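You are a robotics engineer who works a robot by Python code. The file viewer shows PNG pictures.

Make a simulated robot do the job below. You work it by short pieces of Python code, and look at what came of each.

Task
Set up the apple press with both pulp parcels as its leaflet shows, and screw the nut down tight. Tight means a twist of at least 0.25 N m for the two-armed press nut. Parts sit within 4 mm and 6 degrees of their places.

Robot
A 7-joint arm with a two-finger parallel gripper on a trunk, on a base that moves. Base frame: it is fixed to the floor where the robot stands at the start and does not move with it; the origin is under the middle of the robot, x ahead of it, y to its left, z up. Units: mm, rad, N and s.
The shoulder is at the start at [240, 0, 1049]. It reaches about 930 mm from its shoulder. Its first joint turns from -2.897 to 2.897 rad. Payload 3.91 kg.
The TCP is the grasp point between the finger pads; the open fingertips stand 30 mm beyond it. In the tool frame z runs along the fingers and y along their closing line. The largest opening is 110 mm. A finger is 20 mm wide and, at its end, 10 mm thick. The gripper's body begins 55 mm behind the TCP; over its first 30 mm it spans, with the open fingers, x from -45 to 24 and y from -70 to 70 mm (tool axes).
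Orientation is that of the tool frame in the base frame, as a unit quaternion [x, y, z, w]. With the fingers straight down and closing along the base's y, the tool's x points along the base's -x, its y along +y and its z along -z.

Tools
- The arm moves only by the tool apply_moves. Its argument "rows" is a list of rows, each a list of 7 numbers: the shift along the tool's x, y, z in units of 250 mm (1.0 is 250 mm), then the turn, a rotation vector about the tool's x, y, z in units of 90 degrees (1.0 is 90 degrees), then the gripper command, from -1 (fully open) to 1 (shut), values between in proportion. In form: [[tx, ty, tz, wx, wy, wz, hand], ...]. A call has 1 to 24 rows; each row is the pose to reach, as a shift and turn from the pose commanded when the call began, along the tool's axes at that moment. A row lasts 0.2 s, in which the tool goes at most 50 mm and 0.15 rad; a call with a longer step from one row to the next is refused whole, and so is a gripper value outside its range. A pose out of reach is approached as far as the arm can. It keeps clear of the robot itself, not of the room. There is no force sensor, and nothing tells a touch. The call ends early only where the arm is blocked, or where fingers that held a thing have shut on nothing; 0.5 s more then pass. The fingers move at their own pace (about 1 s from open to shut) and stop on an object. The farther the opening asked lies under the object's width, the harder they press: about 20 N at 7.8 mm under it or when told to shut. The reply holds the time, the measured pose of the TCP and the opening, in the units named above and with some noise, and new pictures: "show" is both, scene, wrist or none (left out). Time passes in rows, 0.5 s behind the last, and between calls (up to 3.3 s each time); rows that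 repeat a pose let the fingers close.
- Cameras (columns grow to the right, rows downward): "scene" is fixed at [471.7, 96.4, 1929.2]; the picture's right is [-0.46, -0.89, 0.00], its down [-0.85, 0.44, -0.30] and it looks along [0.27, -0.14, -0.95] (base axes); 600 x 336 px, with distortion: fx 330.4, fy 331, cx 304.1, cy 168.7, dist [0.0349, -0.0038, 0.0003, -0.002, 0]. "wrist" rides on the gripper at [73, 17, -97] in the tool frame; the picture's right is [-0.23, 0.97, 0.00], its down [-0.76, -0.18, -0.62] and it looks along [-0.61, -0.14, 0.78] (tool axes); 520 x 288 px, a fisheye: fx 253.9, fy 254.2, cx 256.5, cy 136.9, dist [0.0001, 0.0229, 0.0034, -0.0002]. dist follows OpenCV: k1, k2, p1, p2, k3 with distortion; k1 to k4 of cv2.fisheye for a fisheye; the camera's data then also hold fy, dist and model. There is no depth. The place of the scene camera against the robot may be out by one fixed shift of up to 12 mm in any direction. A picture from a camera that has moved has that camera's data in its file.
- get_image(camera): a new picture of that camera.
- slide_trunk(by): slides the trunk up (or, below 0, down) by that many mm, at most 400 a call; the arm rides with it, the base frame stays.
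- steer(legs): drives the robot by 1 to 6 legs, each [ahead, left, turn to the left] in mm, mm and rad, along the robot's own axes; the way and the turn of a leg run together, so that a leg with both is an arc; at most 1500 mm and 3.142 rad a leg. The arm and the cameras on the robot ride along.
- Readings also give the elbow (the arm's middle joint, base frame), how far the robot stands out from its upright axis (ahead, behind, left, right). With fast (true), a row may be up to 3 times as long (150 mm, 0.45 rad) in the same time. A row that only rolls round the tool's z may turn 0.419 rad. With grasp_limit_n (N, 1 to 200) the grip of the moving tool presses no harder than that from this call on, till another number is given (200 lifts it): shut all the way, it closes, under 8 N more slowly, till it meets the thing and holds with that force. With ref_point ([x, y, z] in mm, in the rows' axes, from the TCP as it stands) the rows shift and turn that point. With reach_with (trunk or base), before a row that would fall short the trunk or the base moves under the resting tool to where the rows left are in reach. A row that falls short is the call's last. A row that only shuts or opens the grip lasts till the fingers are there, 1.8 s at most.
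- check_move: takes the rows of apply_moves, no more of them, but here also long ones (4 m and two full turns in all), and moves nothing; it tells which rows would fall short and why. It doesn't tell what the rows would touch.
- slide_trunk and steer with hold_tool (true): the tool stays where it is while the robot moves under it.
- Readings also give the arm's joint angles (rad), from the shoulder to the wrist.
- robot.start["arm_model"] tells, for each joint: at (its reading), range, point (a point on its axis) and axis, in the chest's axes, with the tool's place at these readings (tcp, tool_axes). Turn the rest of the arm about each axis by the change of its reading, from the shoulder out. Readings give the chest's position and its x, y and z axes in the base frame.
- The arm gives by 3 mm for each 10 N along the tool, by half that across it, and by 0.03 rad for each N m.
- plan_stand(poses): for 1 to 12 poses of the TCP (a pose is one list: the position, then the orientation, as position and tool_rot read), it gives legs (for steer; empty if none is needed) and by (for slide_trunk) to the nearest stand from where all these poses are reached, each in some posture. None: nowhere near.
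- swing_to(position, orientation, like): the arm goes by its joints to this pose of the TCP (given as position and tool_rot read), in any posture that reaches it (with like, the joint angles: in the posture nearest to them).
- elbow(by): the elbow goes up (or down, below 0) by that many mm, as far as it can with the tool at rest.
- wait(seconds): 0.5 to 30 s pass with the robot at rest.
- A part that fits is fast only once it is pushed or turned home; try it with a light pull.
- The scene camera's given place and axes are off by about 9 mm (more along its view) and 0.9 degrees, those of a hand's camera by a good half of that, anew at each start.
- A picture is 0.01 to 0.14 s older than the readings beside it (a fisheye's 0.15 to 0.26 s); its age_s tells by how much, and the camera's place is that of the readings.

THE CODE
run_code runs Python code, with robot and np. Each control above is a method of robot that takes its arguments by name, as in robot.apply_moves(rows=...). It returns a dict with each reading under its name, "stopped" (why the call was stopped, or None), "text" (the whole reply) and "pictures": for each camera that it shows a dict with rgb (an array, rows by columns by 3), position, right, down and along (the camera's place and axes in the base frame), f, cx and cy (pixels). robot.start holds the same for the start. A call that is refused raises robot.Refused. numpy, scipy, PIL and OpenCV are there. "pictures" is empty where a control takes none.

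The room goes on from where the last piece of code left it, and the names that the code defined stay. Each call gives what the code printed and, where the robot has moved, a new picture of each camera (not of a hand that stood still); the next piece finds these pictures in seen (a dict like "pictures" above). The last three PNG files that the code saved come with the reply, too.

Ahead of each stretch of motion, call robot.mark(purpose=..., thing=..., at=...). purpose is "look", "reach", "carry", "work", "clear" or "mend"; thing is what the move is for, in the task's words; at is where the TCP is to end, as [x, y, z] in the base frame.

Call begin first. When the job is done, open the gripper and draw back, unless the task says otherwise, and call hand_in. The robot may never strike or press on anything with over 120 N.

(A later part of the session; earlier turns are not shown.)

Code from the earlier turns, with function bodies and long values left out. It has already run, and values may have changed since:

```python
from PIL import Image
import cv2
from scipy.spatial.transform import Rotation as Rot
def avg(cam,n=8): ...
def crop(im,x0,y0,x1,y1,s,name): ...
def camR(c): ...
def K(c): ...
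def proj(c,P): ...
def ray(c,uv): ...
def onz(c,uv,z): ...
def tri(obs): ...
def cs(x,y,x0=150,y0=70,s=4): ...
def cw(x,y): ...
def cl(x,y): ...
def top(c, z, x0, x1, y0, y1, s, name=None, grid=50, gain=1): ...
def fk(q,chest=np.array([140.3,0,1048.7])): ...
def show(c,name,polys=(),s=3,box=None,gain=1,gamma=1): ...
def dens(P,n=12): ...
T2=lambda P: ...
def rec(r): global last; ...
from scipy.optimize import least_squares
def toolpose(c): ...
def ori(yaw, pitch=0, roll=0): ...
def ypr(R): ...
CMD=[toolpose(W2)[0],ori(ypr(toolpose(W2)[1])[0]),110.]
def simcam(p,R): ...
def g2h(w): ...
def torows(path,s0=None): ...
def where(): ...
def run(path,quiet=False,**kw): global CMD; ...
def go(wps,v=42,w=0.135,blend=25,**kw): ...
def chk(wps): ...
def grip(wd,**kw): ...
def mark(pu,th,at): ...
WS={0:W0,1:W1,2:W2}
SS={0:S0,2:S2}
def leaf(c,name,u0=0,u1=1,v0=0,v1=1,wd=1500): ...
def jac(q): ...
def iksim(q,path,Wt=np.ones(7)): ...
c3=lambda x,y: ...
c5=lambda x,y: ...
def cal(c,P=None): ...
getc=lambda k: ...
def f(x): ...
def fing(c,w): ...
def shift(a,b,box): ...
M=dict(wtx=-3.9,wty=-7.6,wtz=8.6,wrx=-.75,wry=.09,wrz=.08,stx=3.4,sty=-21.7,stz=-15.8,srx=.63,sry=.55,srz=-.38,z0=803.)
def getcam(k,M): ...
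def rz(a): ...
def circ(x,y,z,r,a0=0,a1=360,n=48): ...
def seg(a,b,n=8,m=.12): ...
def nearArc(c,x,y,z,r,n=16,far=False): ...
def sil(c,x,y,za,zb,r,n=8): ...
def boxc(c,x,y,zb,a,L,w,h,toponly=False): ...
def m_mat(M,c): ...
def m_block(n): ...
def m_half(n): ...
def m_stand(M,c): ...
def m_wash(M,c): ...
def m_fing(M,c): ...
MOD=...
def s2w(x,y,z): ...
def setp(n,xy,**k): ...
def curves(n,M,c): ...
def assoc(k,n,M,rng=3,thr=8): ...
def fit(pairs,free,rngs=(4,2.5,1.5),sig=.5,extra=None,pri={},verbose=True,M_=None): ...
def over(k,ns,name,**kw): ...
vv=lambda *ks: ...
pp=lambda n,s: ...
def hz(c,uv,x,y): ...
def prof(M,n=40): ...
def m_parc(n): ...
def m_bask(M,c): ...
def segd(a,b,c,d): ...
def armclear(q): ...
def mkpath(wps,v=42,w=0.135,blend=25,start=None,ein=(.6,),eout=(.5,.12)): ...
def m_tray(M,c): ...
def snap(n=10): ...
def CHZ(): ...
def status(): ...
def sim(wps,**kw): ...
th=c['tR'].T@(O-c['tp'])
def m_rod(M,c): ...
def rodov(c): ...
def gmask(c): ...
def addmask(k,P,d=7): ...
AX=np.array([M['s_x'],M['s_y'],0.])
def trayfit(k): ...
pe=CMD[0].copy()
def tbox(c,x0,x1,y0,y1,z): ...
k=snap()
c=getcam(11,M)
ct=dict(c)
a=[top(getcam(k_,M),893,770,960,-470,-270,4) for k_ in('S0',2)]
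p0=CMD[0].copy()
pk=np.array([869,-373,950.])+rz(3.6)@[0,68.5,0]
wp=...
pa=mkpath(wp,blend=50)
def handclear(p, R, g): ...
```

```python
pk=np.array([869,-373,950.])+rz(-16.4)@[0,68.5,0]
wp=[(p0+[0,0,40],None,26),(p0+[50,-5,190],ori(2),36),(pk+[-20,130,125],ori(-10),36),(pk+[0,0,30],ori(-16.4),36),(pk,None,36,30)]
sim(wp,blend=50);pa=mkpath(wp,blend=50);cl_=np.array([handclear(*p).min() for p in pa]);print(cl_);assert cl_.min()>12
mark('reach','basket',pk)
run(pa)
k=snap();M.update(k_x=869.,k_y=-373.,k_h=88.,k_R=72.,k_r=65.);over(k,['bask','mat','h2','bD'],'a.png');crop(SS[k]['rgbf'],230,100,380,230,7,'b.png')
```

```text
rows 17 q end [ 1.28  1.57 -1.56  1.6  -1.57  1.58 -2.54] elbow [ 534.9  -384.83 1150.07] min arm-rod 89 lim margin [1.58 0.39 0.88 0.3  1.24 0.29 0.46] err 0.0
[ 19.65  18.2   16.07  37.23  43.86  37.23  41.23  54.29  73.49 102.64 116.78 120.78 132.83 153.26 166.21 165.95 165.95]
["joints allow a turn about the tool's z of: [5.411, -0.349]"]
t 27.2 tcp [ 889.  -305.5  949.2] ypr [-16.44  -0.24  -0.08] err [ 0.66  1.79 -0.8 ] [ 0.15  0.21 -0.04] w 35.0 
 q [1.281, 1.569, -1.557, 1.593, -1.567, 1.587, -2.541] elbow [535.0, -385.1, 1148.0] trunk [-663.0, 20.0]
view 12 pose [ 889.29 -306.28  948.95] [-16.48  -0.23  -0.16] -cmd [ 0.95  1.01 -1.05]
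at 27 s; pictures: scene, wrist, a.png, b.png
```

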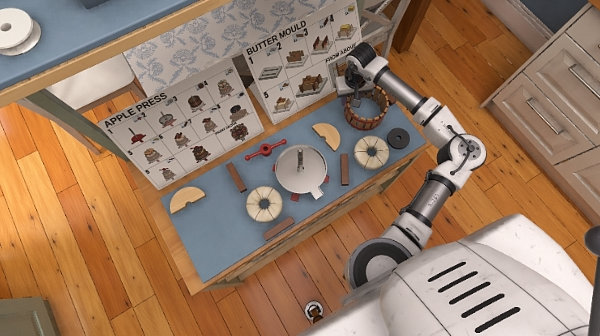

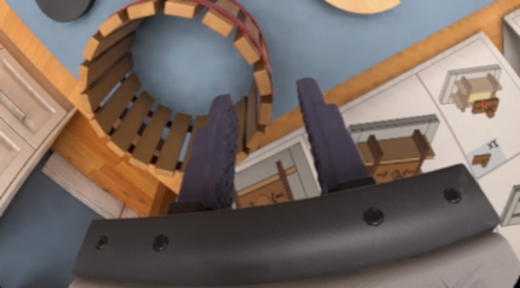

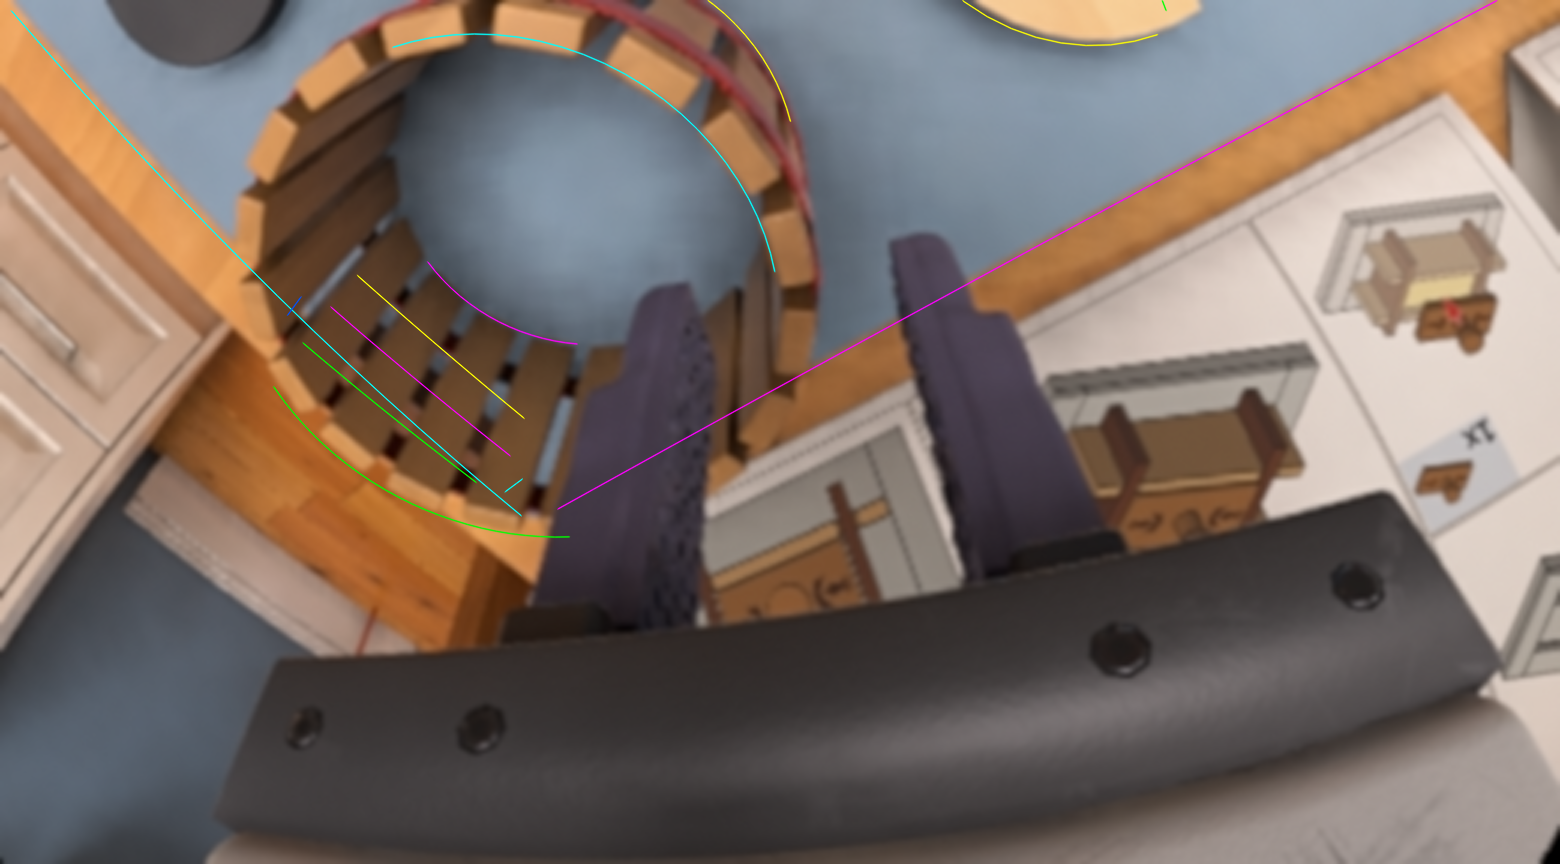

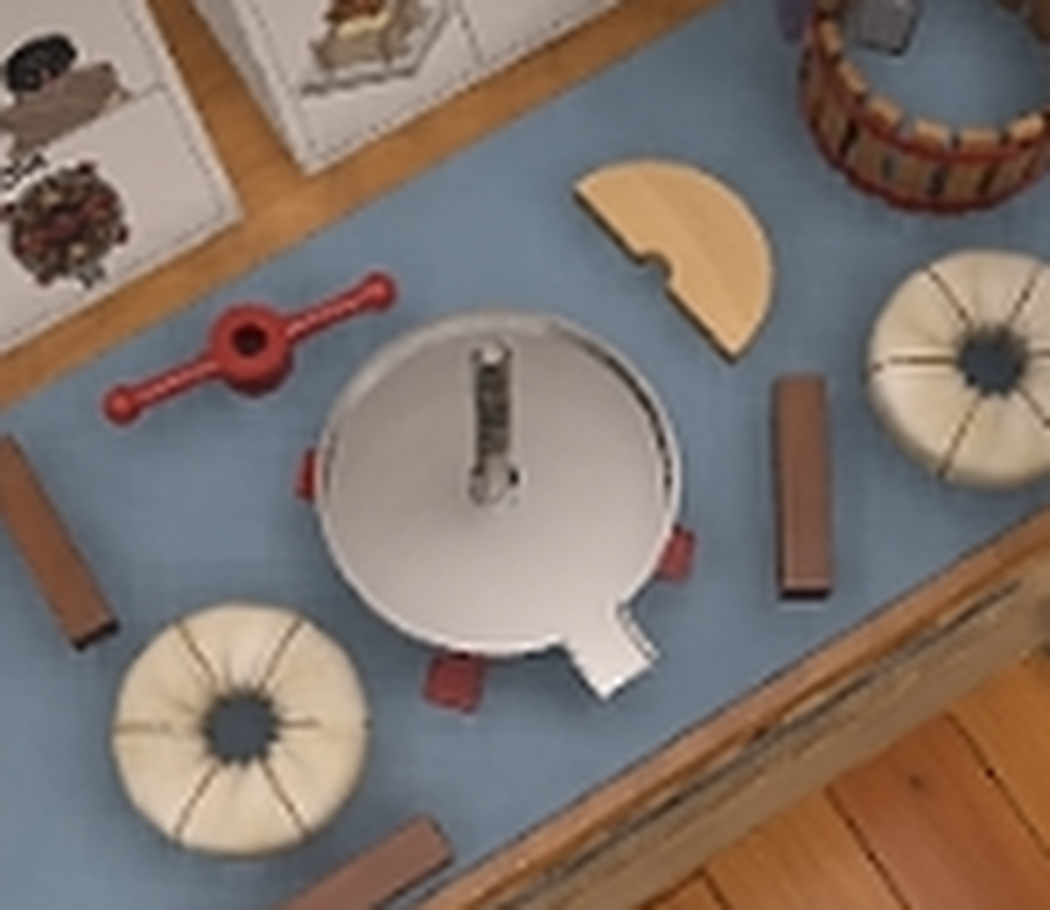

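```python
def m_bask(M,c):
    O=np.array([M['k_x'],M['k_y'],M['z0']+M.get('k_z',0)]);Q=Rot.from_rotvec(np.radians([M.get('k_rx',0),M.get('k_ry',0),0])).as_matrix()
    C=(c['position']-O)@Q;o=[];r,R,w,h=M['k_r'],M['k_R'],M['k_w']/2,M['k_h'];near=np.linalg.norm(C)<400
    for i in range(18):
        Z=rz(M['k_a']+10+20*i);u=Z[:,0]@C;T=lambda P:O+P@(Q@Z).T;hh=C[2]-h
        far=(r-u)/hh>.5
        o+=[(T(seg([r,-w,h],[r,w,h],3,.25)),True),(T(seg([R,-w,h],[R,w,h],3,.25)),True),(T(seg([r,-w,0],[r,w,0],3,.25)),far and M.get('k_bot',1)>0 and np.hypot(*C[:2])/hh<1.1)]
        o+=[(T(seg([r,s*w,h],[R,s*w,h],2,.35)),True) for s in(1,-1)]
    return o
MOD['bask']=m_bask;M.update(k_a=3.6,k_w=19.,k_x=870.,k_y=-373.5,k_R=71.,k_r=63.5)
fit({12:['bask','mat'],'S0':['bask']},pp('k','x y a R r h w')+vv(12),rngs=(3,2,1.5))
over(12,['bask'],'a.png',s=5,box=(60,0,300,200));over('S0',['bask'],'b.png',s=12,box=(335,70,405,140));
```

```text
k_x=871.07±0.20 k_y=-374.26±0.21 k_a=4.80±0.07 k_R=72.00±0.14 k_r=64.35±0.12 k_h=86.79±0.25 k_w=17.39±0.11 v12_0=-0.11±0.24 v12_1=-1.18±0.28 v12_2=1.06±0.36 v12_3=0.03±0.05 v12_4=-0.04±0.06 v12_5=-0.05±0.06
12/bask:165,0.17 12/mat:20,0.25 S0/bask:195,0.12
at 27 s; pictures: a.png, b.png
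```

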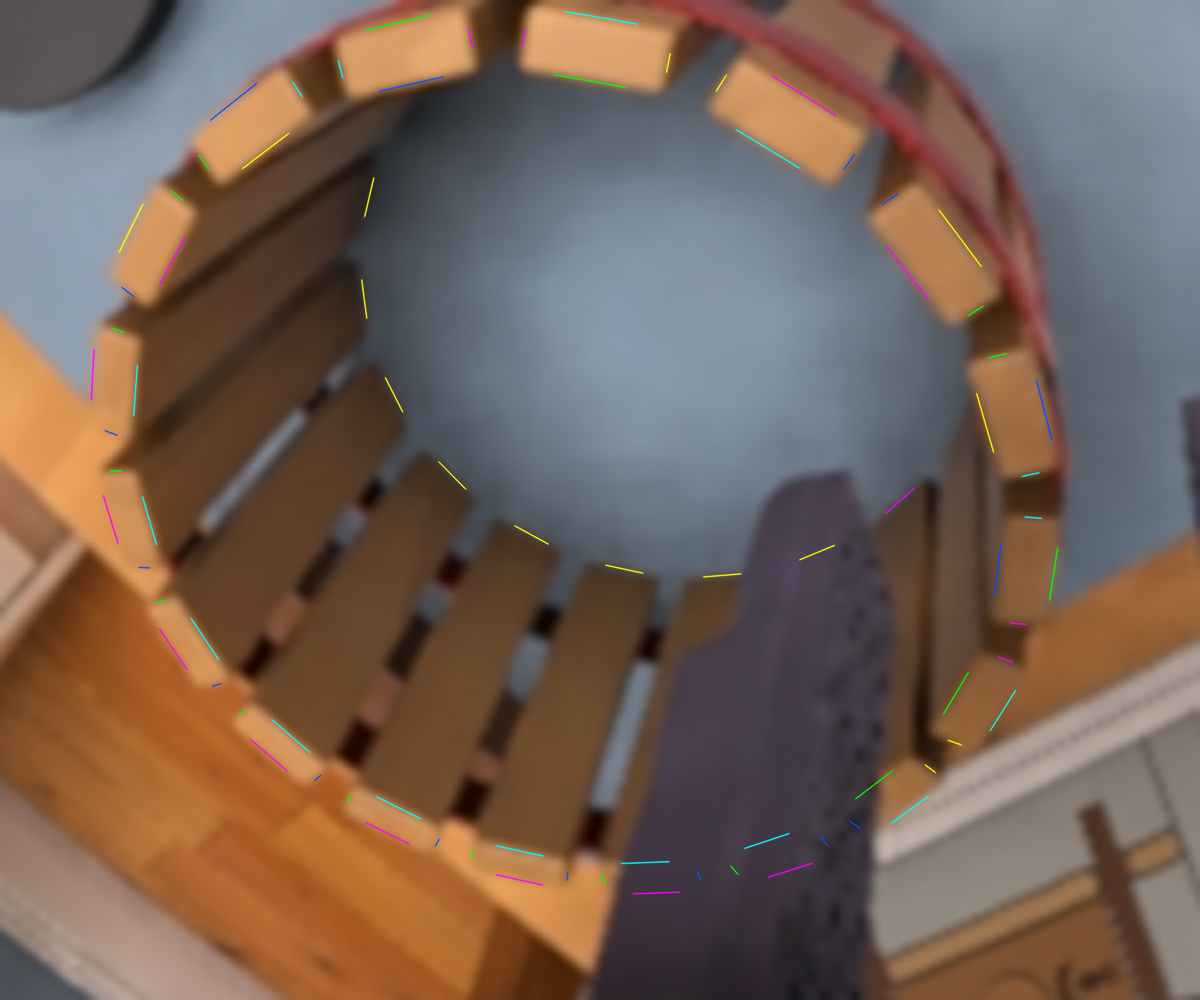

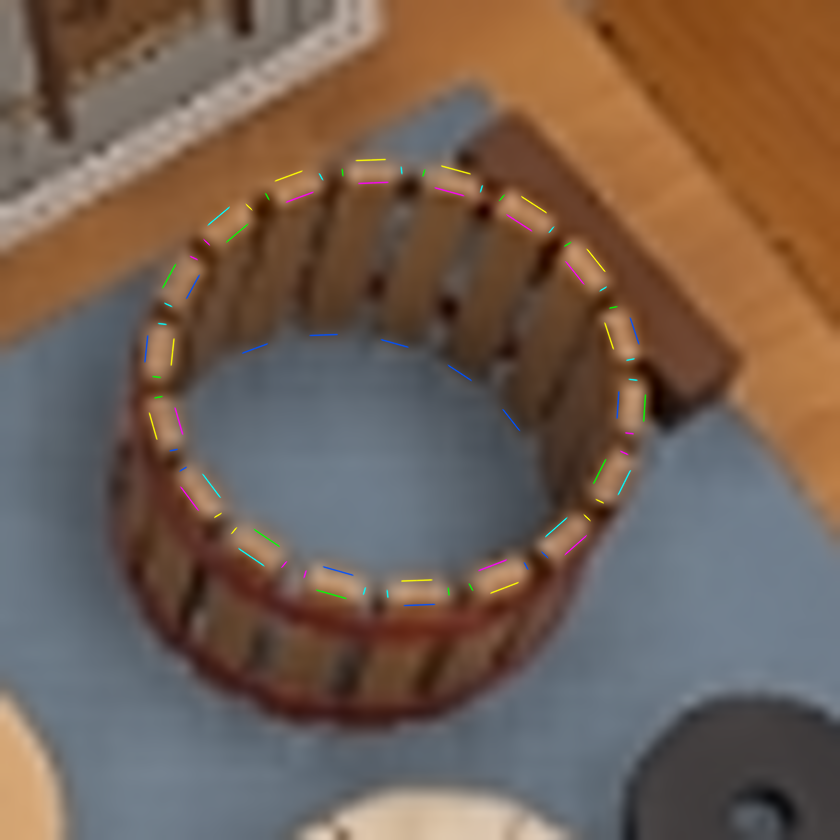

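```python
Rk=ori(-15.2);pk=np.array([M['k_x'],M['k_y'],890.])+rz(-15.2)@[0,68.6,0]
mark('reach','basket',pk)
go([(pk+[0,0,35],Rk,32),(pk,Rk,28,25)],quiet=True);grip(0)
pb=AX+rz(-15.2)@[0,68.6,0]
wp=[(pk+[-1,2,30],None,0,25),(pk+[-30,70,245],None,0),(pb+[0,0,1135],None,0),(pb+[0,0,1040],None,0,35)]
sim(wp,blend=35)
for p,R,g in mkpath(wp,blend=35):
    o=p-rz(-15.2)@[0,68.6,80];print(np.round([np.linalg.norm((o-AX)[:2]),o[2]]),end='')
```

```text
["joints allow a turn about the tool's z of: [5.76, -0.349]"]
["joints allow a turn about the tool's z of: [5.76, -0.349]"]
t 29.4 tcp [ 888.7 -307.8  890.1] ypr [-15.17  -0.11   0.02] err [-0.35  0.26  0.1 ] [0.02 0.11 0.03] w 10.2 
 q [1.278, 1.499, -1.637, 1.581, -1.641, 1.506, -2.567] elbow [540.2, -378.9, 1120.4] trunk [-663.0, 20.0]
rows 18 q end [ 0.97  1.83 -1.44  2.15 -1.28  1.54 -1.68] elbow [ 623.84 -315.32 1247.43] min arm-rod 209 lim margin [1.57 0.24 0.95 0.41 1.24 0.21 0.44] err 0.0
[330. 824.][324. 853.][312. 890.][299. 928.][286. 966.][ 273. 1004.][ 258. 1038.][ 230. 1054.][ 190. 1055.][ 150. 1055.][ 110. 1055.][  70. 1055.][  31. 1055.][   5. 1043.][   0. 1014.][  0. 981.][  0. 964.][  0. 960.]
at 29 s; pictures: scene, wrist
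```

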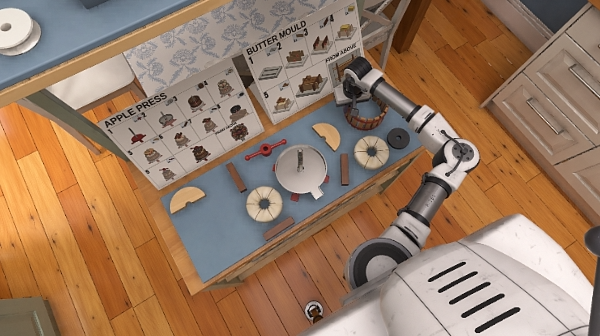

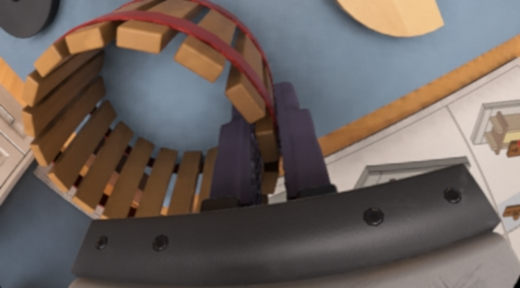

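```python
mark('carry','basket',pb+[0,0,933])
pb=AX+rz(-15.2)@[0,70.5,0]
wp=[(pk+[-1,2,30],None,0,25),(pk+[-30,70,250],None,0),(pb+[0,0,1140],None,0),(pb+[0,0,1000],None,0,35)]
go(wp,blend=35)
k=snap()
def baskfit(k,off):
    c=getcam(k,M);O=c['tp']+c['tR']@off
    M.update(k_x=O[0],k_y=O[1],k_z=O[2]-M['z0'],k_rx=0,k_ry=0,k_a=4.8);fit({k:['bask']},pp('k','x y z a rx ry'),rngs=(3,2,1.5,1.5))
    O=np.array([M['k_x'],M['k_y'],M['z0']+M['k_z']]);print(k,O,c['tR'].T@(O-c['tp']),57.3*c['tR'].T@Rot.from_rotvec(np.radians([M['k_rx'],M['k_ry'],0])).apply([0,0,1]))
baskfit(k,[0,-69.4,80]);over(k,['bask','rod','tray'],'a.png');
```

```text
["joints allow a turn about the tool's z of: [4.712, -1.396]"]
t 33.6 tcp [786.5   9.4 999.2] ypr [-15.29   0.1   -0.13] err [-1.72  0.33 -0.8 ] [ 0.1  -0.13 -0.09] w 10.2 
 q [0.958, 1.824, -1.538, 2.18, -1.346, 1.449, -1.665] elbow [624.5, -314.9, 1239.2] trunk [-663.0, 20.0]
view 13 pose [ 787.14   10.09 1000.01] [-15.18   0.16  -0.18] -cmd [-1.08  1.02  0.01]
k_x=770.45±0.16 k_y=-56.25±0.21 k_z=111.00±0.11 k_a=5.15±0.06 k_rx=0.11±0.08 k_ry=-0.24±0.11
13/bask:96,0.17
13 [770.45 -56.25 920.85] [ -1.04 -68.64  78.95] [  0.05   0.01 -57.3 ]
at 34 s; pictures: scene, wrist, a.png
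```

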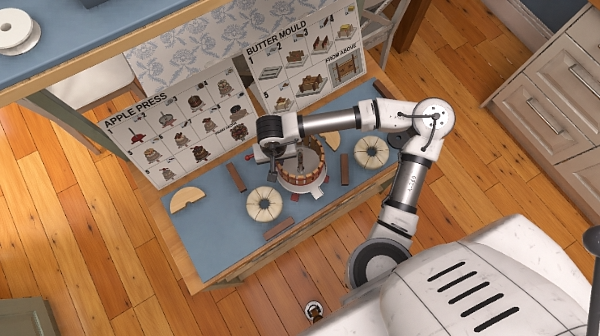

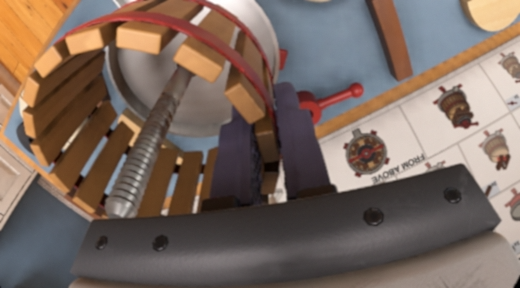

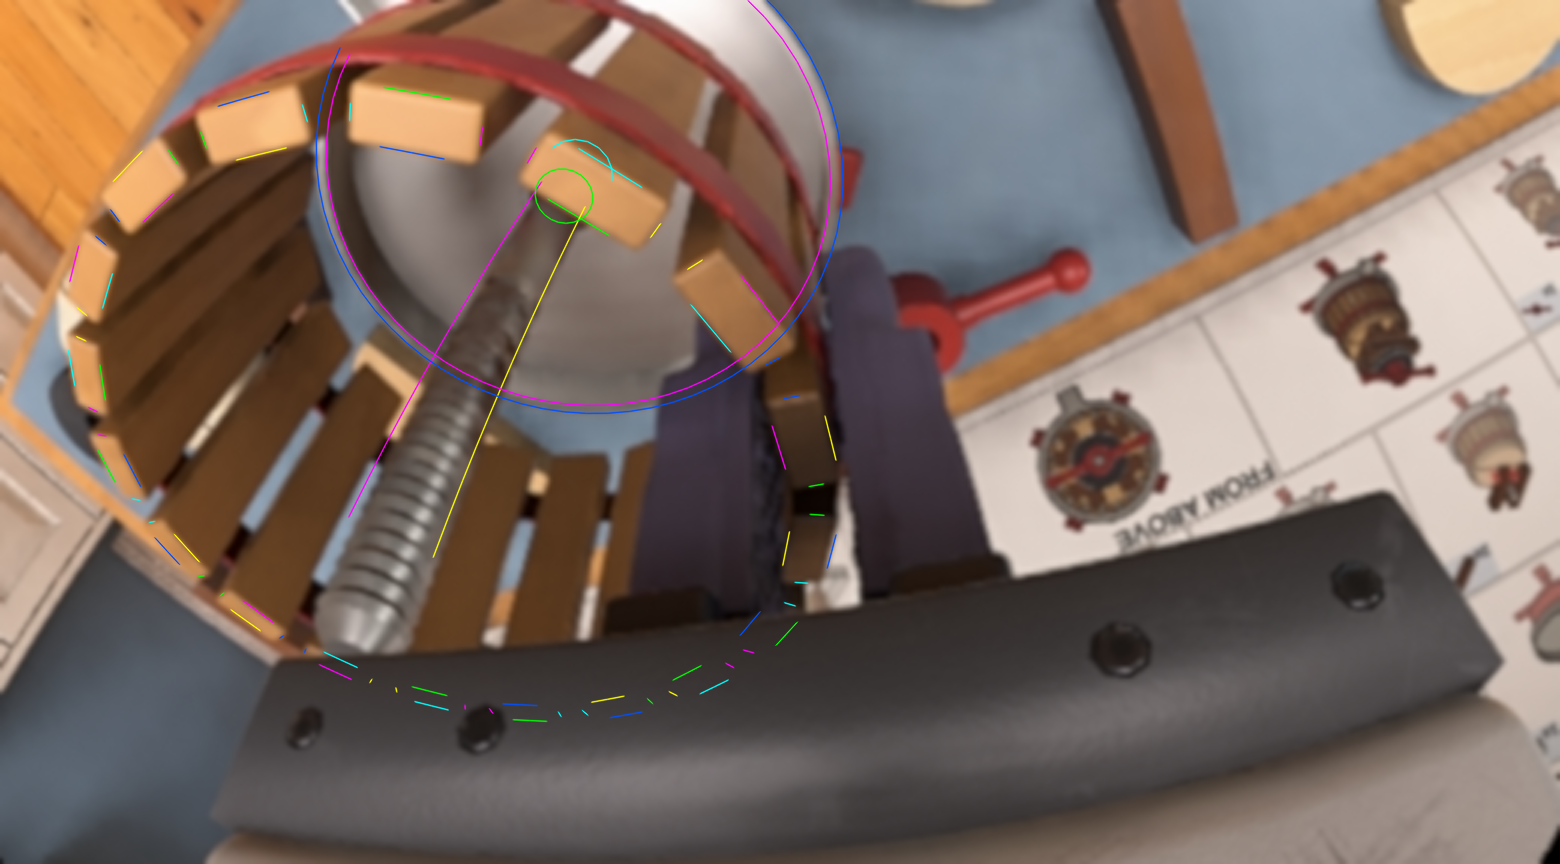

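```python
kh=np.array([-1.04,-68.64,78.95]);AX=np.array([769.9,-58.9,0]);M.update(s_x=AX[0],s_y=AX[1])
pe=AX+[0,0,852.6]-Rk@kh;print(pe)
go([(pe+[0,1.5,16],None,0,25),(pe+[0,0,4],None,0,10),(pe,None,0,5)])
k=snap();baskfit(k,kh);over(k,['bask','rod','tray'],'a.png');
```

```text
[786.89   7.61 931.55]
["joints allow a turn about the tool's z of: [4.712, -1.222]"]
t 34.9 tcp [786.5   8.  934.3] ypr [-15.06  -0.11   0.02] err [-0.39  0.39  2.75] [0.02 0.11 0.14] w 10.2 
 q [0.934, 1.751, -1.691, 2.192, -1.491, 1.37, -1.637] elbow [637.9, -314.6, 1206.3] trunk [-663.0, 20.0]
view 14 pose [786.49   8.1  934.09] [-15.17  -0.08   0.04] -cmd [-0.41  0.49  2.54]
k_x=769.41±0.16 k_y=-58.65±0.18 k_z=45.32±0.10 k_a=5.24±0.06 k_rx=-0.08±0.07 k_ry=0.03±0.11
14/bask:99,0.13
14 [769.41 -58.65 855.17] [ -1.1  -68.83  78.98] [  0.07   0.04 -57.3 ]
at 35 s; pictures: scene, wrist, a.png
```

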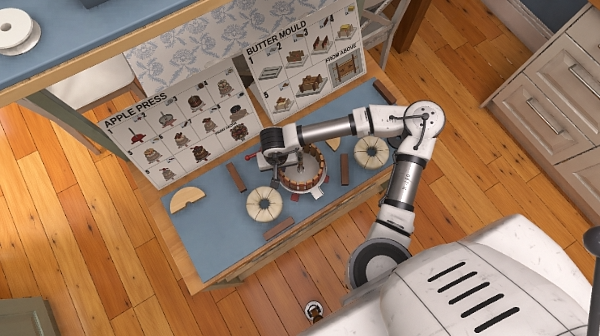

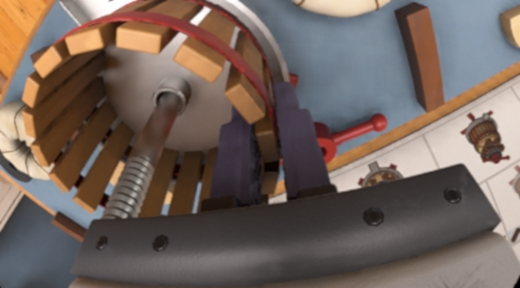

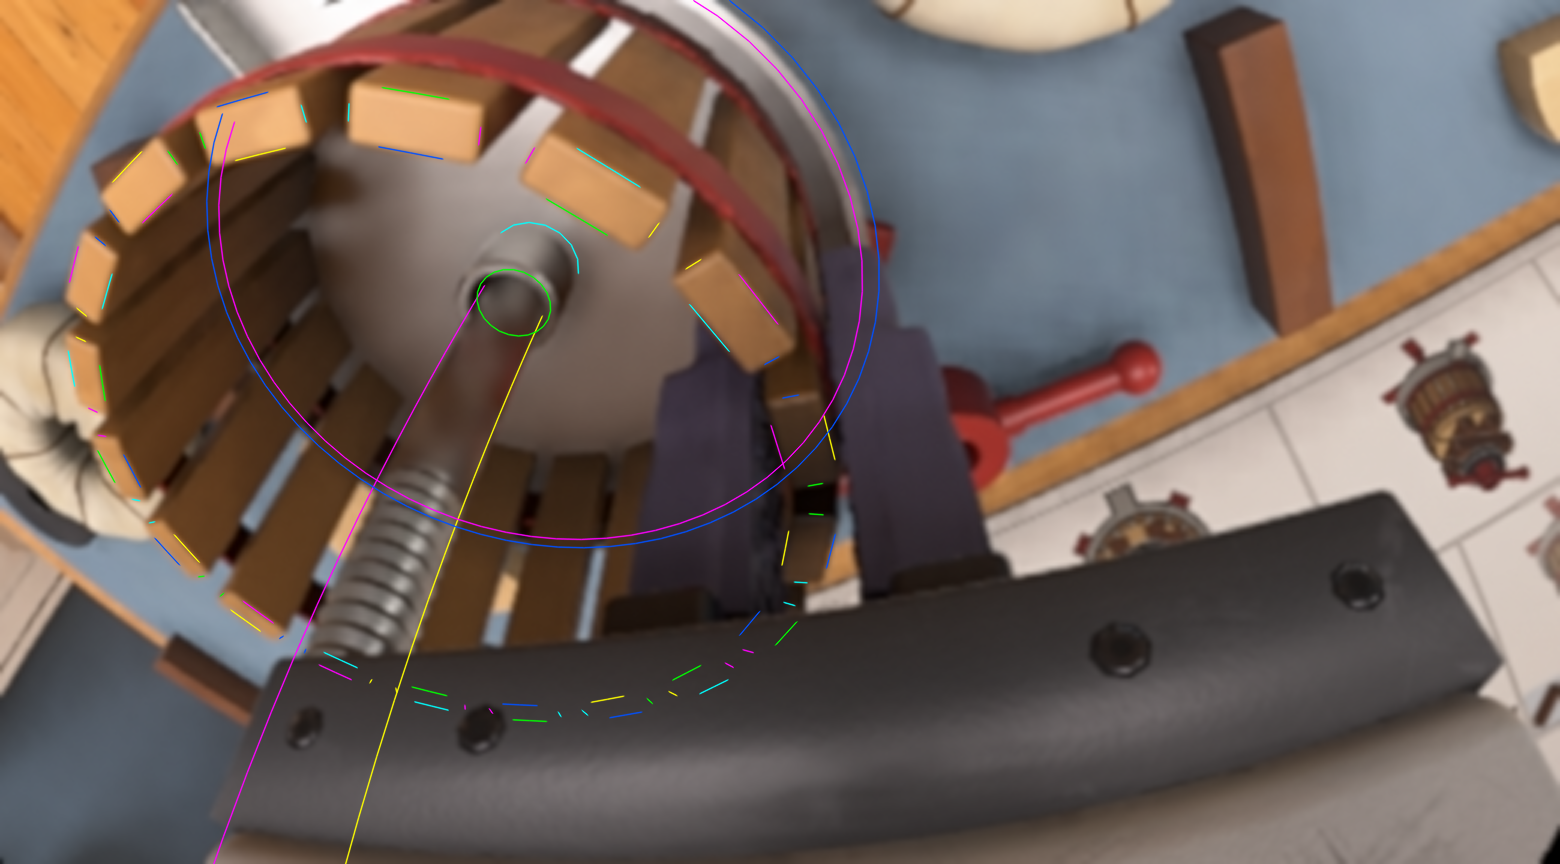

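```python
p0=CMD[0].copy()
mark('clear','basket',p0+[1,4,60])
run([(p0+[0,0,2],Rk,0),(p0+[0,0,2],Rk,28)],quiet=True)
Rq=ori(34.8);P1=np.array([M['p1_x'],M['p1_y'],0]);pq=P1-Rq[:,0]*44+[0,0,900]
wp=[(p0+[1,4,58],None,30,30),(p0+[-5,55,66],ori(0),70),(pq+[0,0,40],Rq,110),(pq,Rq,110,30)]
sim(wp,blend=15);pa=mkpath(wp,blend=15);print(np.array([handclear(*p).min() for p in pa]))
def handpts(p,R,g):
    h=g/2;B=[((-24,-57,-135),(24,57,-52)),((-45,-57,-135),(0,57,-55)),((60,-10,-150),(115,45,-80)),((-10,h,-55),(10,h+16,5)),((-10,-h-16,-55),(10,-h,5)),((-10,h,0),(10,h+10,30)),((-10,-h-10,0),(10,-h,30))]
    return p+np.concatenate([np.stack(np.meshgrid(*[np.linspace(a[i],b[i],max(2,int((b[i]-a[i])/6)+1)) for i in range(3)]),-1).reshape(-1,3) for a,b in B])@R.T
def ringd(P,x,y,r0,r1,z0,z1):
    r=np.hypot(P[:,0]-x,P[:,1]-y);return np.hypot(np.maximum(np.maximum(r0-r,r-r1),0),np.maximum(np.maximum(z0-P[:,2],P[:,2]-z1),0)).min()
def pressclear(p,R,g):
    P=handpts(p,R,g);return min(ringd(P,*AX[:2],64,74,850,942),ringd(P,*AX[:2],0,87,850,874))
print(np.array([pressclear(*p) for p in pa]))
```

```text
["joints allow a turn about the tool's z of: [4.712, -1.222]"]
rows 12 q end [ 0.61  1.67 -1.75  2.15 -1.59  1.37 -2.22] elbow [ 713.12 -226.66 1177.84] min arm-rod 103 lim margin [1.92 0.35 0.82 0.38 1.28 0.55 0.78] err 0.0
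[  4.89   7.2   23.32  47.06  62.92  73.25  84.92  97.78 111.17 114.87 114.87 114.87]
[ 7.32  8.59 19.94 23.66 20.11 16.77 25.06 32.24 44.16 41.29 38.99 38.99]
at 36 s; pictures: scene, wrist
```

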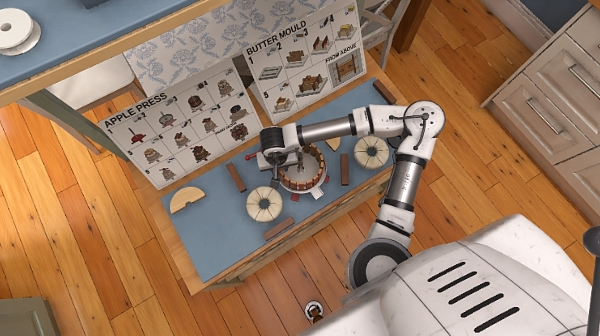

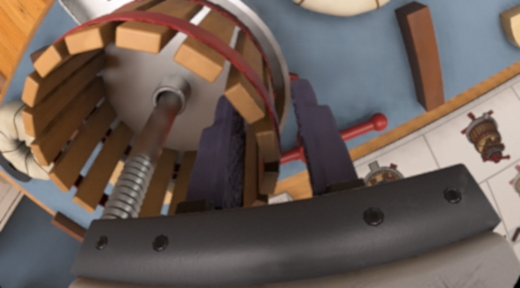

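```python
mark('reach','first pulp parcel',pq-[0,0,50])
run(pa)
k=snap();addmask(k,np.r_[circ(*AX[:2],850,88),circ(*AX[:2],942,75)])
fit({k:['p1','bA','mat']},pp('p1','x y')+pp('p','R')+vv(k),rngs=(3,2,1.5))
c=getcam(k,M);print(c['tR'].T@(np.array([M['p1_x'],M['p1_y'],810])-c['tp']))
over(k,['p1','bA','bask','mat'],'a.png');over('S%d'%k,['bask','rod'],'b.png',s=10,box=(260,125,345,210));
```

```text
["joints allow a turn about the tool's z of: [5.236, -0.698]"]
t 38.7 tcp [761.1 123.8 899.9] ypr [35.02  0.07  0.14] err [-1.22 -0.56 -0.1 ] [-0.08 -0.14  0.22] w 107.7 
 q [0.609, 1.674, -1.747, 2.152, -1.585, 1.367, -2.213] elbow [715.6, -226.6, 1178.6] trunk [-663.0, 20.0]
view 15 pose [761.96 124.62 900.63] [34.89  0.15  0.14] -cmd [-0.36  0.26  0.63]
p1_x=724.43±0.26 p1_y=98.21±0.23 p_R=60.51±0.19 v15_0=-0.61±0.28 v15_1=-1.50±0.19 v15_2=-0.26±0.31 v15_3=0.03±0.06 v15_4=0.05±0.07 v15_5=-0.04±0.07
15/p1:36,0.57 15/bA:37,0.23 15/mat:11,0.24
[44.72  0.8  90.26]
at 39 s; pictures: scene, wrist, a.png, b.png
```

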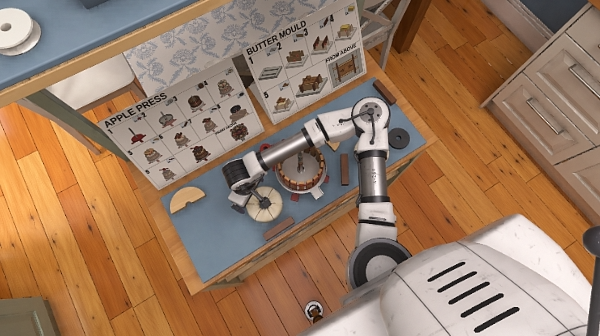

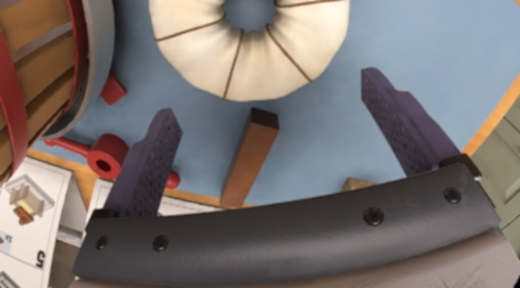

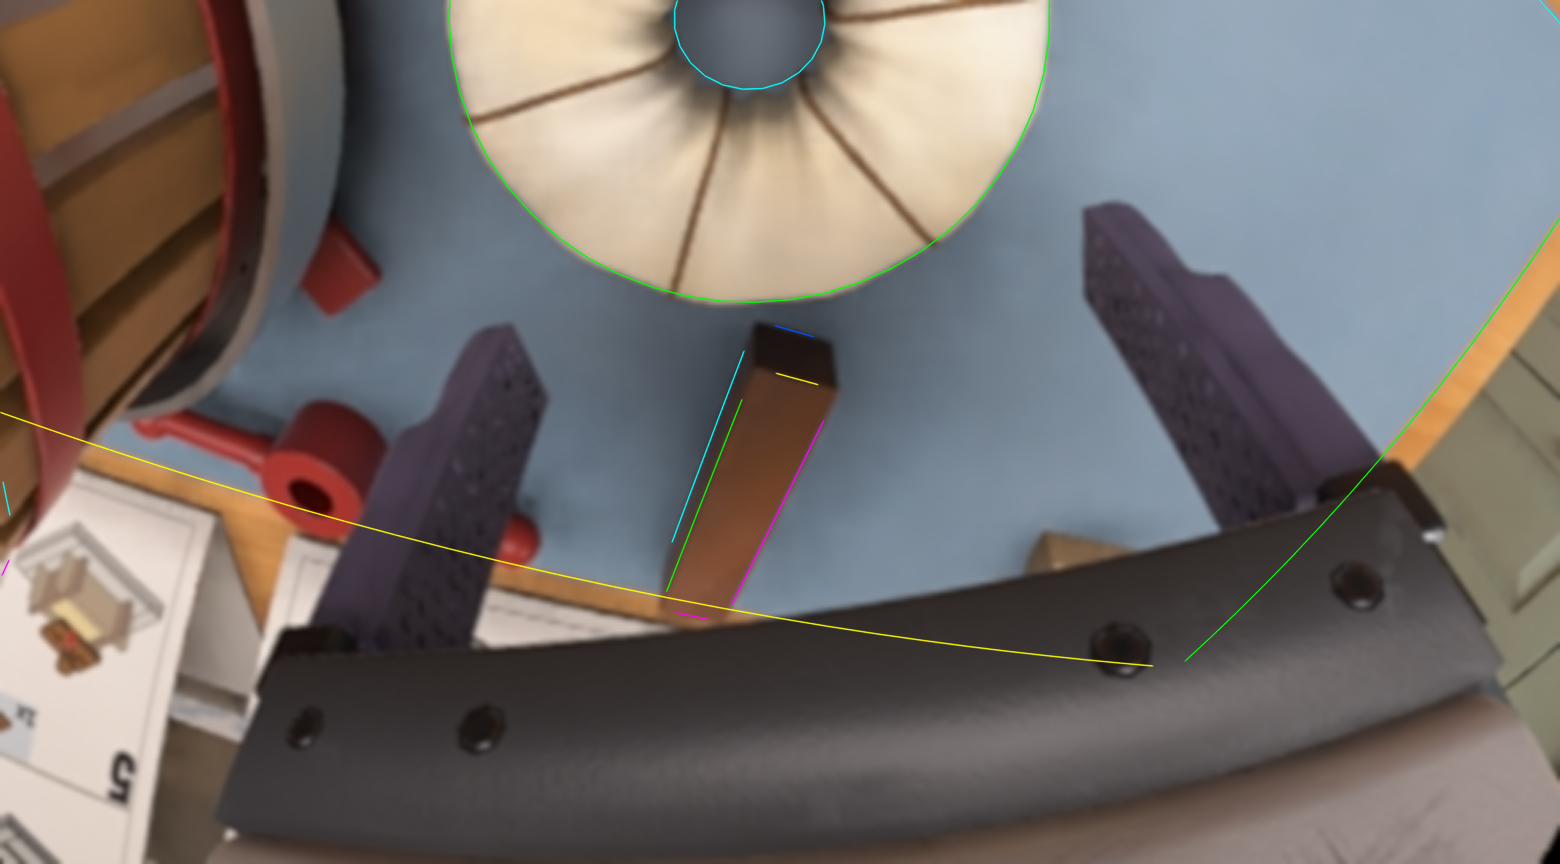

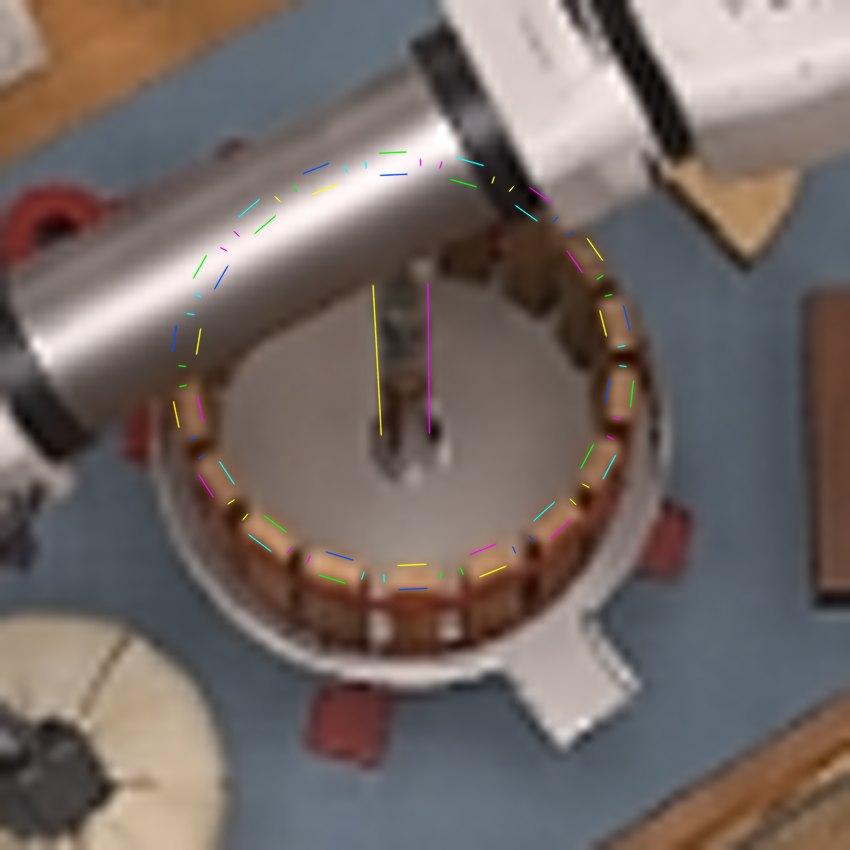

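```python
p0=CMD[0].copy();pg=p0+Rq@[8,.8,50]
wp=[(p0+Rq@[1,.8,46],None,110,25),(pg,None,110,6)]
sim(wp,blend=5)
assert armclear(iksim(last['joint angles'],mkpath(wp))[-1])>58
go(wp,blend=5);k1=snap()
grip(97);k2=snap()
mark('carry','first pulp parcel',AX-Rq[:,0]*36+[0,0,974])
go([(pg+[0,0,16],None,97,10)]);k3=snap()
a=[show(WS[k_],None,s=2.5,box=(80,0,480,200)) for k_ in(k1,k2,k3)];Image.fromarray(np.vstack(a)).save('a.png')
```

```text
rows 5 q end [ 0.6   1.61 -1.86  2.15 -1.7   1.31 -2.19] elbow [ 714.98 -225.66 1152.59] min arm-rod 65 lim margin [2.26 0.51 0.71 0.42 1.16 0.66 0.79] err 0.0
["joints allow a turn about the tool's z of: [5.411, -0.698]"]
t 39.8 tcp [755.3 121.2 850.8] ypr [35.02  0.18  0.18] err [0.01 0.75 0.8 ] [-0.04 -0.25  0.22] w 107.8 
 q [0.599, 1.616, -1.857, 2.15, -1.698, 1.307, -2.189] elbow [715.9, -224.6, 1156.1] trunk [-663.0, 20.0]
view 16 pose [755.51 121.63 850.7 ] [34.96  0.22  0.19] -cmd [0.21 1.18 0.7 ]
["joints allow a turn about the tool's z of: [5.411, -0.698]"]
t 40.6 tcp [754.3 121.1 850.3] ypr [35.02  0.18  0.18] err [-0.99  0.65  0.3 ] [-0.04 -0.25  0.22] w 106.9 
 q [0.6, 1.614, -1.859, 2.149, -1.698, 1.306, -2.189] elbow [714.2, -224.7, 1151.2] trunk [-663.0, 20.0]
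view 17 pose [754.84 121.27 849.9 ] [34.93  0.2   0.13] -cmd [-0.45  0.82 -0.1 ]
["joints allow a turn about the tool's z of: [5.411, -0.698]"]
t 41.7 tcp [755.7 120.5 866.8] ypr [34.91  0.03 -0.11] err [0.41 0.05 0.8 ] [0.11 0.03 0.11] w 106.9 
 q [0.607, 1.637, -1.826, 2.157, -1.658, 1.321, -2.199] elbow [716.4, -227.1, 1164.8] trunk [-663.0, 20.0]
view 18 pose [756.06 121.08 866.5 ] [34.94  0.03 -0.08] -cmd [0.77 0.63 0.5 ]
at 42 s; pictures: scene, wrist, a.png
```

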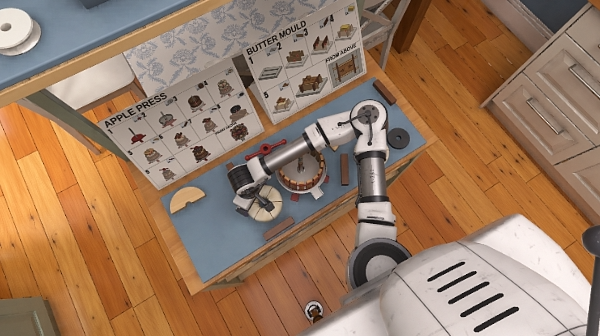

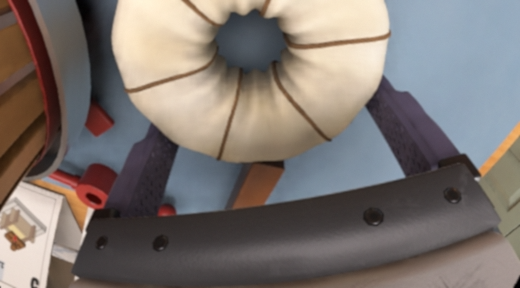

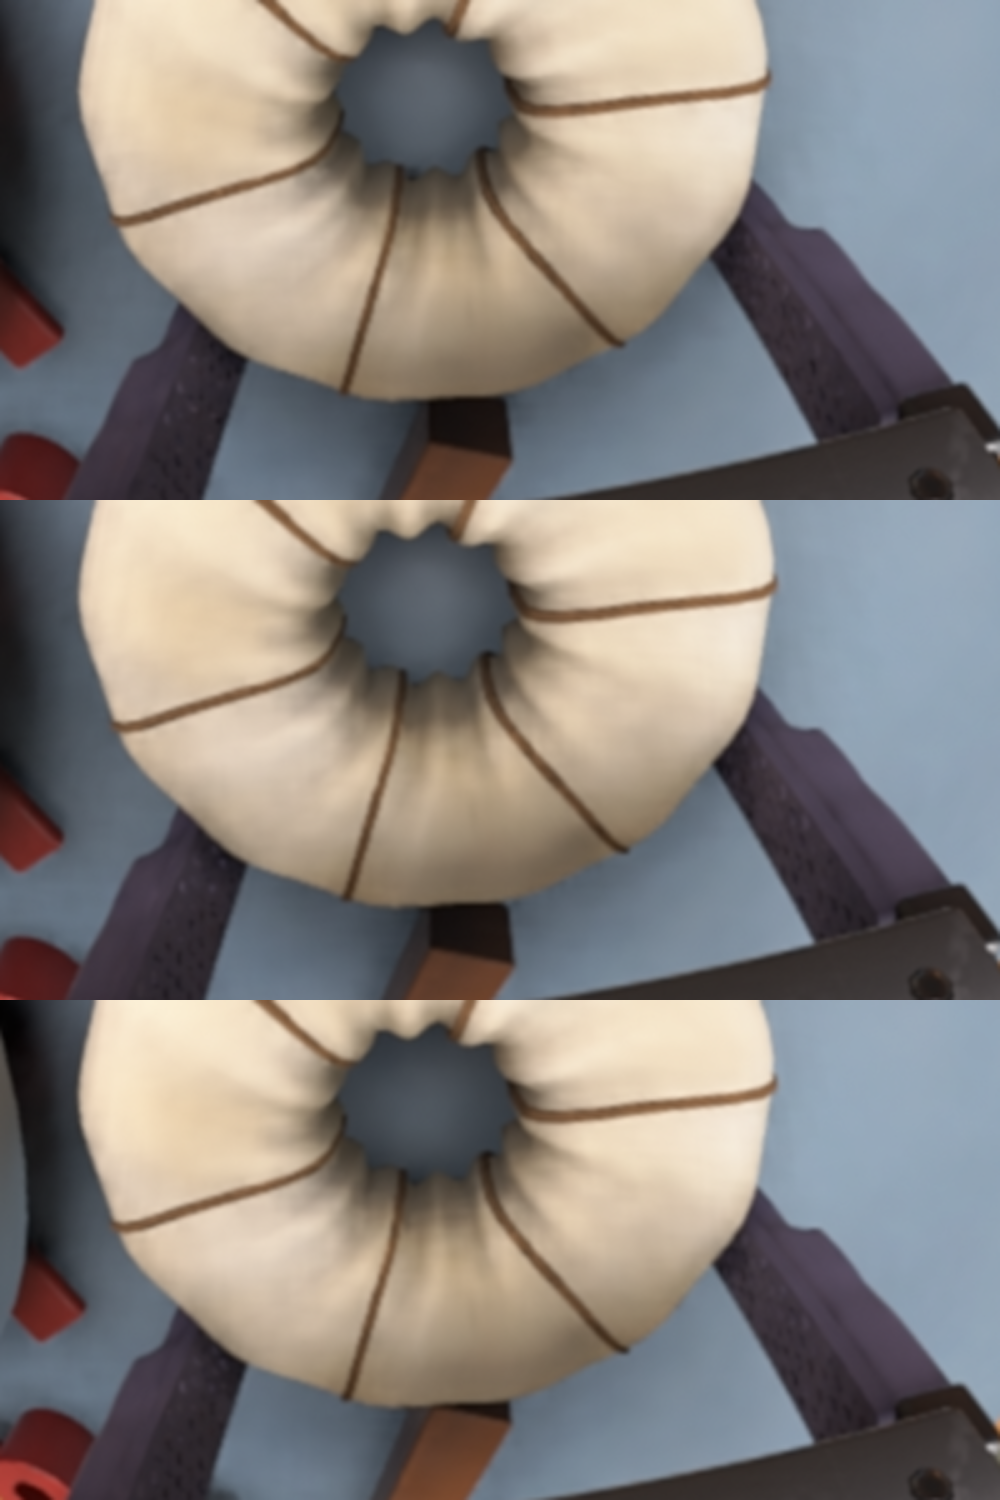

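```python
print(shift(WS[17]['rgbf'],WS[18]['rgbf'],(290,20,380,110)),shift(WS[17]['rgbf'],WS[18]['rgbf'],(170,80,320,135)))
_mk=mkpath
def mkpath(wps,*a,**k):
    o=_mk(wps,*a,**k);gs=[w[2] for w in wps if w[2] is not None]+[(k.get('start') or CMD)[2]]
    def sn(g):
        j=min(gs,key=lambda x:abs(x-g));return j if abs(j-g)<4 else g
    return [(p,R,sn(g)) for p,R,g in o]
def parcfit(k,n,off,more=[]):
    c=getcam(k,M);O=c['tp']+c['tR']@off
    setp(n,O[:2],z=O[2]-M['z0'],rx=0,ry=0);fit({k:[n]},pp(n,'x y')+more,rngs=(3,2,1.5))
    O=np.array([M[n+'_x'],M[n+'_y'],M['z0']+M[n+'_z']]);o=c['tR'].T@(O-c['tp']);print(k,O,o);return o
qh=parcfit(18,'p1',[36,0,40],['p_R','p_r'])
over(18,['p1'],'a.png')
pv=AX-Rq[:,0]*qh[0]-Rq[:,1]*qh[1]
wp=[(CMD[0]*[1,1,0]+[5,-10,985],None,97),(CMD[0]*[1,1,0]+[12,-50,1095],None,97),(pv+[0,0,1095],None,97,35),(pv+[0,0,1083],None,97,12)]
sim(wp,v=35,blend=35)
for p,R,g in mkpath(wp,v=35,blend=35):
    o=p+R@qh;print(np.round([np.linalg.norm((o-AX)[:2]),o[2],handclear(p,R,107).min(),pressclear(p,R,107)]))
```

```text
(array([ 0.06, -0.  ], dtype=float32), 0.999) (array([-0.11, -0.1 ], dtype=float32), 0.994)
p1_x=725.52±0.10 p1_y=100.24±0.09 p_R=60.45±0.11 p_r=15.97±0.09
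18/p1:38,0.77
18 [725.52 100.24 826.47] [37.    0.35 40.  ]
rows 13 q end [ 1.06  1.8  -1.32  2.08 -1.24  1.67 -2.68] elbow [ 600.16 -335.79 1241.1 ] min arm-rod 94 lim margin [1.81 0.29 0.78 0.38 1.25 0.33 0.32] err 0.0
[163. 847. 109.  30.]
[160. 881. 106.  35.]
[157. 915. 103.  38.]
[151. 948.  98.  40.]
[141. 981.  90.  56.]
[ 129. 1013.   80.   83.]
[ 114. 1041.   70.  109.]
[  89. 1054.   56.  122.]
[  55. 1055.   45.  123.]
[  21. 1055.   48.  123.]
[   0. 1050.   57.  118.]
[   0. 1044.   54.  112.]
[   0. 1043.   54.  111.]
at 42 s; pictures: a.png
```

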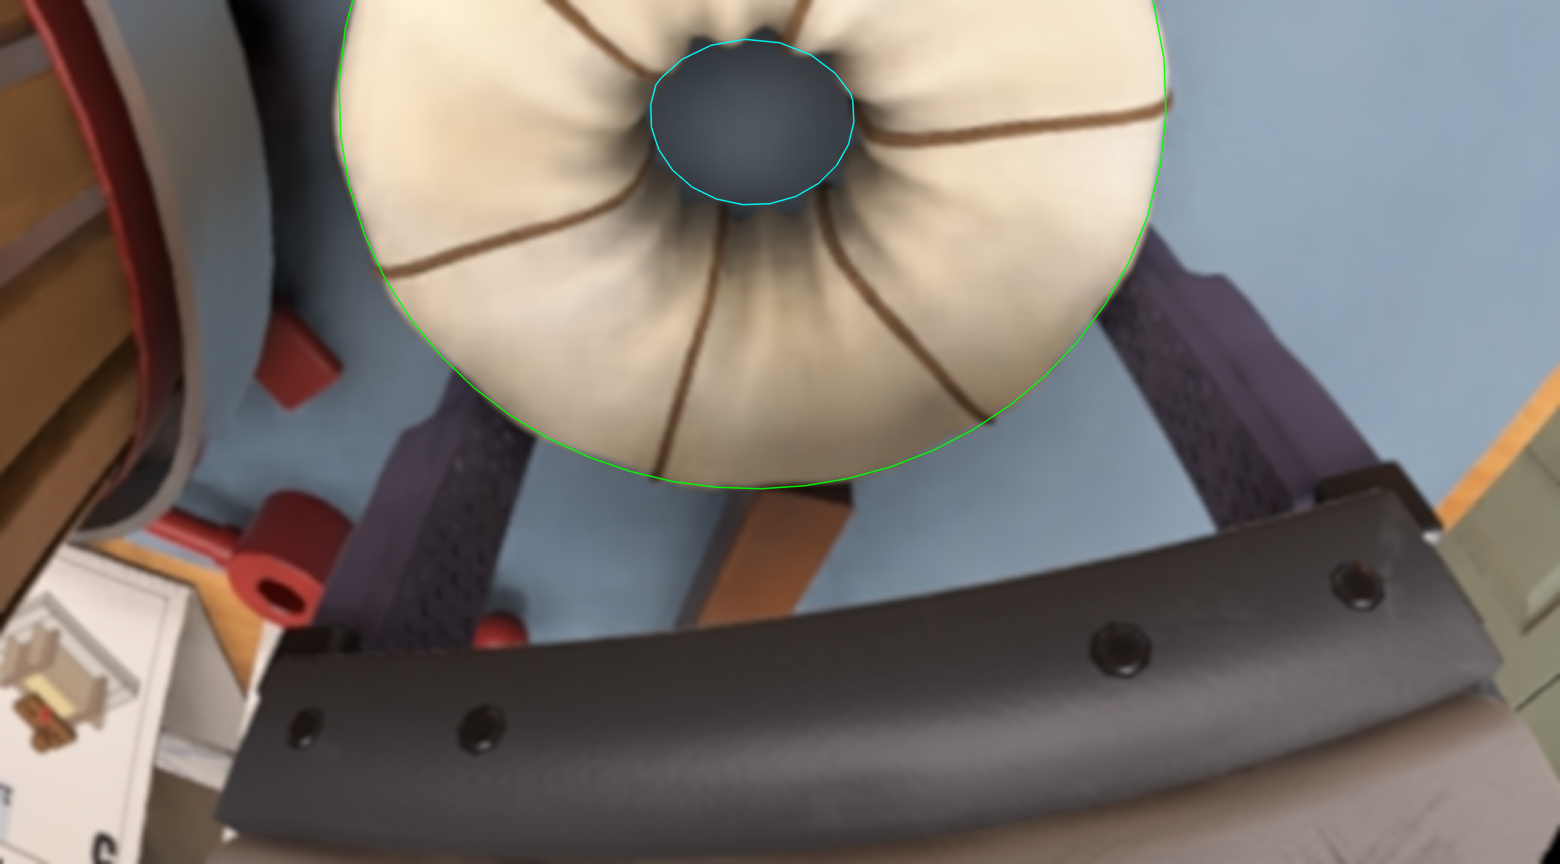

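```python
wp=[(CMD[0]*[1,1,0]+[5,-10,985],None,97),(CMD[0]*[1,1,0]+[12,-50,1097],None,97),(pv+[0,0,1097],None,97,32),(pv+[0,0,1070],None,97,20),(pv+[0,0,990],None,97,28)]
go(wp,v=35,blend=35)
k=snap();qh2=parcfit(k,'p1',qh);over(k,['p1','bask','rod'],'a.png');
```

```text
["joints allow a turn about the tool's z of: [5.76, -0.349]"]
t 45.5 tcp [801.5 -38.1 990.3] ypr [34.91  0.03 -0.11] err [ 1.02 -0.02  0.3 ] [0.11 0.03 0.11] w 106.9 
 q [1.054, 1.684, -1.497, 2.149, -1.435, 1.569, -2.653] elbow [607.5, -343.6, 1190.1] trunk [-663.0, 20.0]
view 19 pose [801.54 -38.01 990.21] [34.93  0.04 -0.11] -cmd [1.05 0.06 0.21]
p1_x=770.84±0.10 p1_y=-58.83±0.08
19/p1:41,0.76
19 [770.84 -58.83 950.18] [37.12  0.43 40.  ]
at 45 s; pictures: scene, wrist, a.png
```

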